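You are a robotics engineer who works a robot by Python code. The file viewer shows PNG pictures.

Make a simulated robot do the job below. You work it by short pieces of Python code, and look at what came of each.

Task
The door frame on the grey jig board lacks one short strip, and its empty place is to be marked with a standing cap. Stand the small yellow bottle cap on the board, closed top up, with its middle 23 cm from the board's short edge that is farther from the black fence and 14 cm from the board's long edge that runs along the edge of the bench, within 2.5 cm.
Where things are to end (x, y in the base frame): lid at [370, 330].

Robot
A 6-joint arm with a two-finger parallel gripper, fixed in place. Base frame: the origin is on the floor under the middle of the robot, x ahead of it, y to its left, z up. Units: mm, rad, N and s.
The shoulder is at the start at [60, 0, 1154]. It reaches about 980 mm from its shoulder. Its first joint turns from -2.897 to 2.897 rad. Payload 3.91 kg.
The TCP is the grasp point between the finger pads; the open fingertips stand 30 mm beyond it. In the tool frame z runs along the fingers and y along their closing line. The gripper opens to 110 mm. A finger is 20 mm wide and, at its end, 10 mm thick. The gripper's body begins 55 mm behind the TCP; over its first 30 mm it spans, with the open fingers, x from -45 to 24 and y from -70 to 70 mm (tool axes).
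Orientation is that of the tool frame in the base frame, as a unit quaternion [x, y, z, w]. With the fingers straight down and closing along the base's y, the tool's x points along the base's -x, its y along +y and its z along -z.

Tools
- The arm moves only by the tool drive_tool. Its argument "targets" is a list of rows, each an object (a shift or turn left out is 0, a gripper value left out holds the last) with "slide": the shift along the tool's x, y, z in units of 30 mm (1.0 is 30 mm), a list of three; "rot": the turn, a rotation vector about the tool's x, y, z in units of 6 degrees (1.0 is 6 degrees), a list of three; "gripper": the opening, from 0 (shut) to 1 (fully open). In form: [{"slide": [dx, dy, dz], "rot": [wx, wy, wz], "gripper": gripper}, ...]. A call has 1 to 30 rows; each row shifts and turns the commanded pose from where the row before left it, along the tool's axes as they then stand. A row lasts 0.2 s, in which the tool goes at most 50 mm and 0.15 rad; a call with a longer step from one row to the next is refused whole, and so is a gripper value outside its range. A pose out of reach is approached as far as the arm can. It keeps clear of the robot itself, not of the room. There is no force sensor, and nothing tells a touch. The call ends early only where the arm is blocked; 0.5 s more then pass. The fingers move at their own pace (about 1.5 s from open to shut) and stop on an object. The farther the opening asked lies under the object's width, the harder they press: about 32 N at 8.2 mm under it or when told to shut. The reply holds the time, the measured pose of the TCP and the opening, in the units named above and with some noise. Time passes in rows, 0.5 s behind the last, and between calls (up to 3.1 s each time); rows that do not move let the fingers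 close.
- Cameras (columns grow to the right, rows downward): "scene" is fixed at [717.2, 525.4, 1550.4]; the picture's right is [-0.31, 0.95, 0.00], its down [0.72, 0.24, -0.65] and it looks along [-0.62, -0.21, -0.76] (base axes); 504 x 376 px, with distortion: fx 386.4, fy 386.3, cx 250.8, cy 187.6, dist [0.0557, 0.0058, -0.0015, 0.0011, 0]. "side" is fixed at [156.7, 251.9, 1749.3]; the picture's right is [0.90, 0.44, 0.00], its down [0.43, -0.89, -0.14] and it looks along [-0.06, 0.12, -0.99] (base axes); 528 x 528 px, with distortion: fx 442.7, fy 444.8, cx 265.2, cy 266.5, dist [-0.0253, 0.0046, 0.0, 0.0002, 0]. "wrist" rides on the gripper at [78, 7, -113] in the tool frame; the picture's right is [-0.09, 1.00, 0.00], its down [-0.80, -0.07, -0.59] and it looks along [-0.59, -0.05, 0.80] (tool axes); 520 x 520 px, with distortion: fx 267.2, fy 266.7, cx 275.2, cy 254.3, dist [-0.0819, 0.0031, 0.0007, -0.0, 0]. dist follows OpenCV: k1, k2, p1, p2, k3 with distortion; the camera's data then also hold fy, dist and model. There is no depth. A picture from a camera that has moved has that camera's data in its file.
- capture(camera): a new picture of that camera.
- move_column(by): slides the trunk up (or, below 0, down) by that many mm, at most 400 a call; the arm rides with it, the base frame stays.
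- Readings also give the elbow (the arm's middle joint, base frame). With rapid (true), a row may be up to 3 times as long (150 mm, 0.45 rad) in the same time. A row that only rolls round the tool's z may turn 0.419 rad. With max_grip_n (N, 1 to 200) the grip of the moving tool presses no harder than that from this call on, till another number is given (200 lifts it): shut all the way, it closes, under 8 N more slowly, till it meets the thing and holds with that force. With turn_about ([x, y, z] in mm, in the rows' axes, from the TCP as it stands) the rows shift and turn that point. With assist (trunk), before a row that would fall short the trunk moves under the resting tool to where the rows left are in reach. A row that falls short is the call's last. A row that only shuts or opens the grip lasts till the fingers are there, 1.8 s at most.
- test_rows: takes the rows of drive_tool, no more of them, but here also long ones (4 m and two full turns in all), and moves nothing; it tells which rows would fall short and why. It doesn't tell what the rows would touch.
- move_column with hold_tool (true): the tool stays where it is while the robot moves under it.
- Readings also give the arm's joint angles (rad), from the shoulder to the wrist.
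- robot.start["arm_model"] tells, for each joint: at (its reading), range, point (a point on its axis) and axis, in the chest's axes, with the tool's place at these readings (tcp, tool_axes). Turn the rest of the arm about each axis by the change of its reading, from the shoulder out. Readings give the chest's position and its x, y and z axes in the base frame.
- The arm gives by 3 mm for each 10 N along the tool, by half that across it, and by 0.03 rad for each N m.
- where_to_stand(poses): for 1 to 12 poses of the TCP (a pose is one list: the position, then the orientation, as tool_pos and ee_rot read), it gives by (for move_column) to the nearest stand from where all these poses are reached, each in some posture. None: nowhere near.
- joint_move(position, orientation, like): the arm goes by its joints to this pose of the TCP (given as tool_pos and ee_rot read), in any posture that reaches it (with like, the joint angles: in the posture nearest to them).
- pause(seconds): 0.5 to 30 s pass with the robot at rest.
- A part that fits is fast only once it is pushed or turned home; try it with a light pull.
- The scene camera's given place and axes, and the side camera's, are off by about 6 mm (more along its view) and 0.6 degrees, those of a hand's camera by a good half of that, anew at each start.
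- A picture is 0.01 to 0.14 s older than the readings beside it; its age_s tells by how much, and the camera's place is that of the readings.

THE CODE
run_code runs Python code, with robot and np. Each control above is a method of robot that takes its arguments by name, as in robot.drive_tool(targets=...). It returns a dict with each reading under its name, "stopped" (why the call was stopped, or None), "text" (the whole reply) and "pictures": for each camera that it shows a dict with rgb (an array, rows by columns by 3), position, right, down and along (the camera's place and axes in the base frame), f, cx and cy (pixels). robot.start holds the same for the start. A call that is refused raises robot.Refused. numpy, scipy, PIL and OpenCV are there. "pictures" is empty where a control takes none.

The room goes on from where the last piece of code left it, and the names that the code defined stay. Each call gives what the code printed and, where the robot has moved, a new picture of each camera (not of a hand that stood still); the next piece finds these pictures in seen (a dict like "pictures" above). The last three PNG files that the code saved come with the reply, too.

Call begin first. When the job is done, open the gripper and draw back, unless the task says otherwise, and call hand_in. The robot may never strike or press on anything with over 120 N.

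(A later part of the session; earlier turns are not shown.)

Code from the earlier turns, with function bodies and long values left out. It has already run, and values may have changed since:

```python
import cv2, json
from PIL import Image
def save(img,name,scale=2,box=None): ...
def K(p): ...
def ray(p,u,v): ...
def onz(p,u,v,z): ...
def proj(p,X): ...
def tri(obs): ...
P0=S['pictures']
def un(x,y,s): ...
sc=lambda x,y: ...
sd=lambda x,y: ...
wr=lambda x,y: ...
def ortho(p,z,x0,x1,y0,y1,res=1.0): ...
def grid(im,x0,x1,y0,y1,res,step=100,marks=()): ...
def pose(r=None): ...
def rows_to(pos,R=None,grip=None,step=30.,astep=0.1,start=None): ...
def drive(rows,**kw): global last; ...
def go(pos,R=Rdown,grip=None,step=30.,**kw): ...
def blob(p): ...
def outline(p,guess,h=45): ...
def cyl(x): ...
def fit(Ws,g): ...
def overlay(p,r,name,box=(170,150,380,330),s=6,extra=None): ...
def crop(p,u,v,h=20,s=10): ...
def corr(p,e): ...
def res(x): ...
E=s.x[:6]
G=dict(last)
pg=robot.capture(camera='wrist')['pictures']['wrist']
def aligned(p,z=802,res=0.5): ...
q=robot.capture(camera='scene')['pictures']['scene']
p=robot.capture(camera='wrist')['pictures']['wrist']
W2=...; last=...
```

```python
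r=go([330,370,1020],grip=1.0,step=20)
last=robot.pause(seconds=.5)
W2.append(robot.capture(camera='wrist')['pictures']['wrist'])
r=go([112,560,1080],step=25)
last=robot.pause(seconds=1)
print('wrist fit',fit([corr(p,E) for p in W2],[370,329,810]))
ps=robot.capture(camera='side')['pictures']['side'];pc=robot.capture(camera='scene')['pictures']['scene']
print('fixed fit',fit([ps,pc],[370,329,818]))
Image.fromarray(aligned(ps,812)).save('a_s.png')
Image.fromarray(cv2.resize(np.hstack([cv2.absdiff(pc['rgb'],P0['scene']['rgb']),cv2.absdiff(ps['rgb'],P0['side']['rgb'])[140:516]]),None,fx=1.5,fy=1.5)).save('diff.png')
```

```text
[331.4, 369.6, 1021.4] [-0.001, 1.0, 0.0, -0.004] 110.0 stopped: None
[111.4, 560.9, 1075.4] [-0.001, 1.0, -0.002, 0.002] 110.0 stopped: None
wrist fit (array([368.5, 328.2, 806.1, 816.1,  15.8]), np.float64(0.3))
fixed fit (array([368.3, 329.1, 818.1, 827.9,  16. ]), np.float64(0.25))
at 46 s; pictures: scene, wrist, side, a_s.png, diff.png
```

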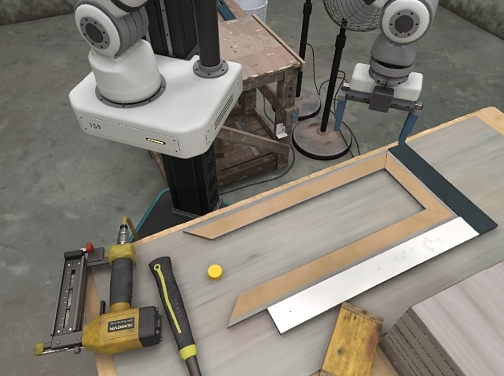

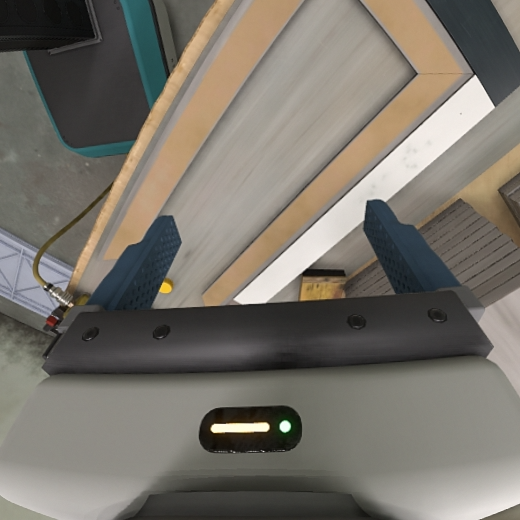

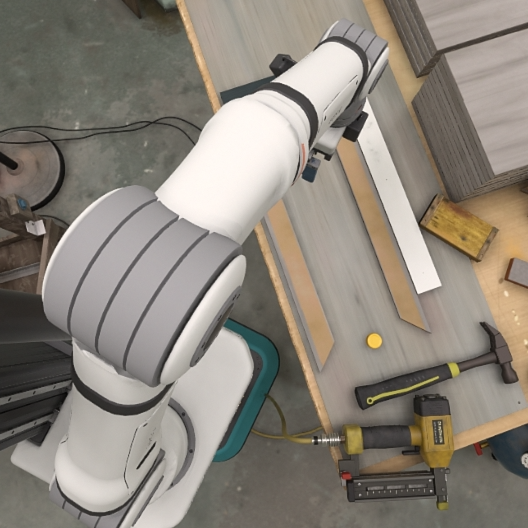

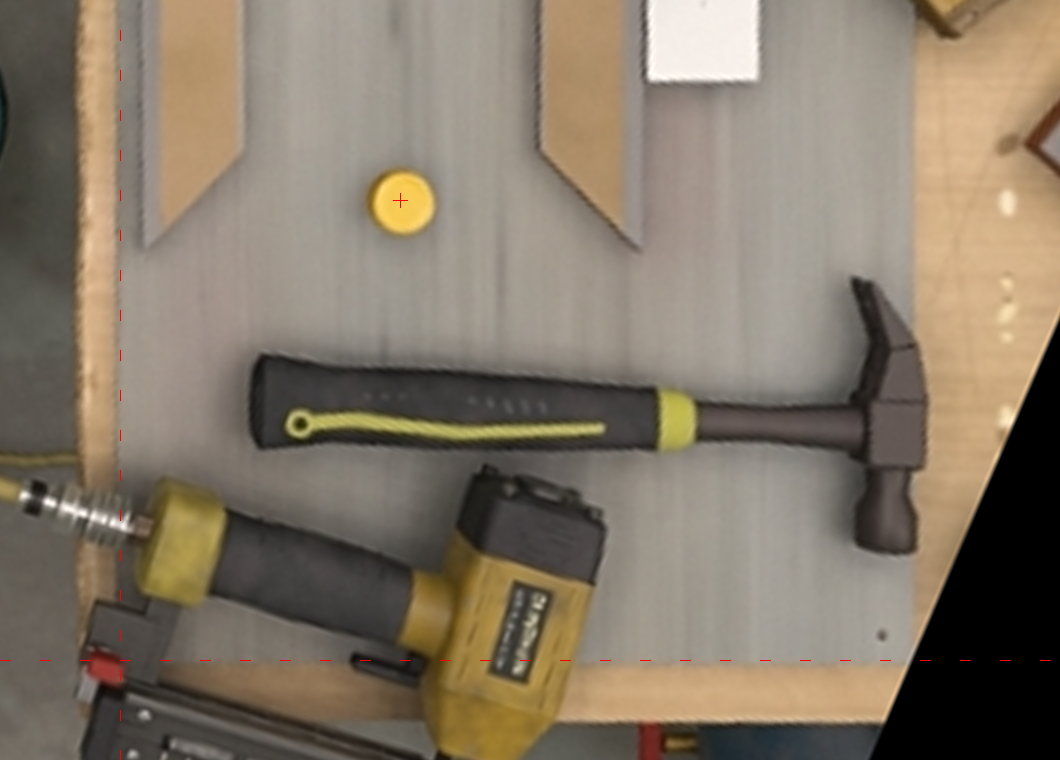

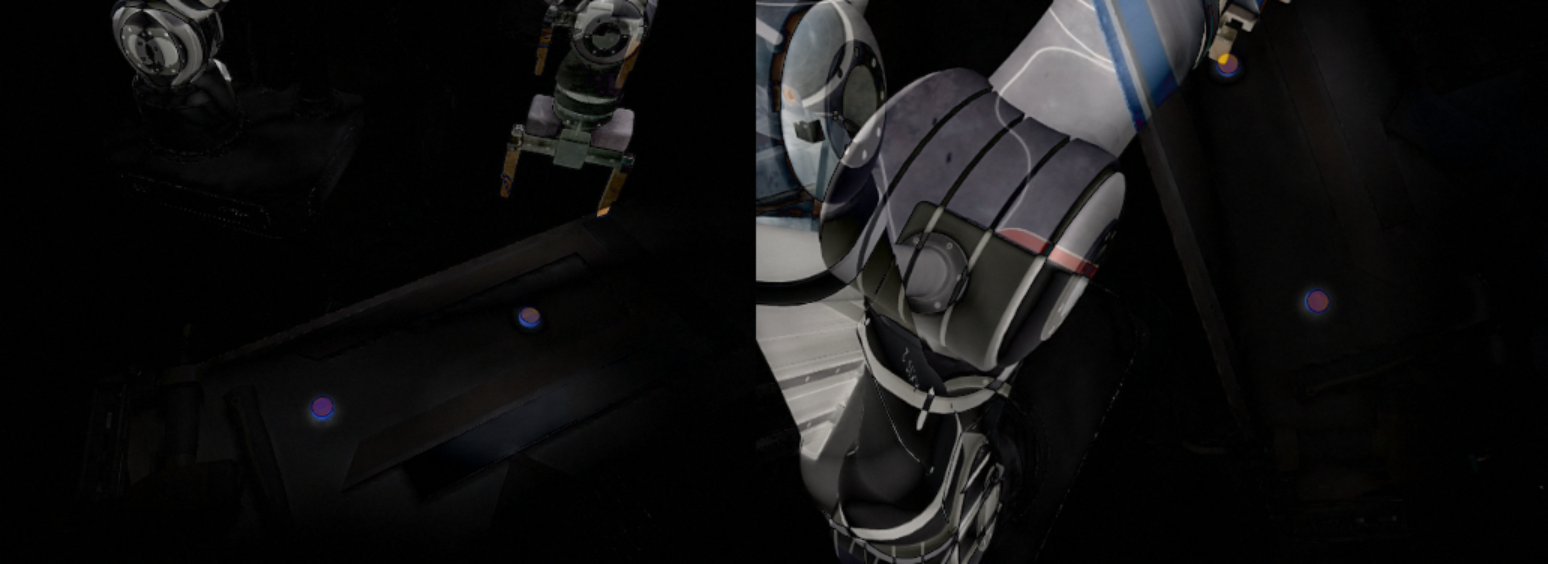

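Request:
hand_in()

```text
Handed in.
```

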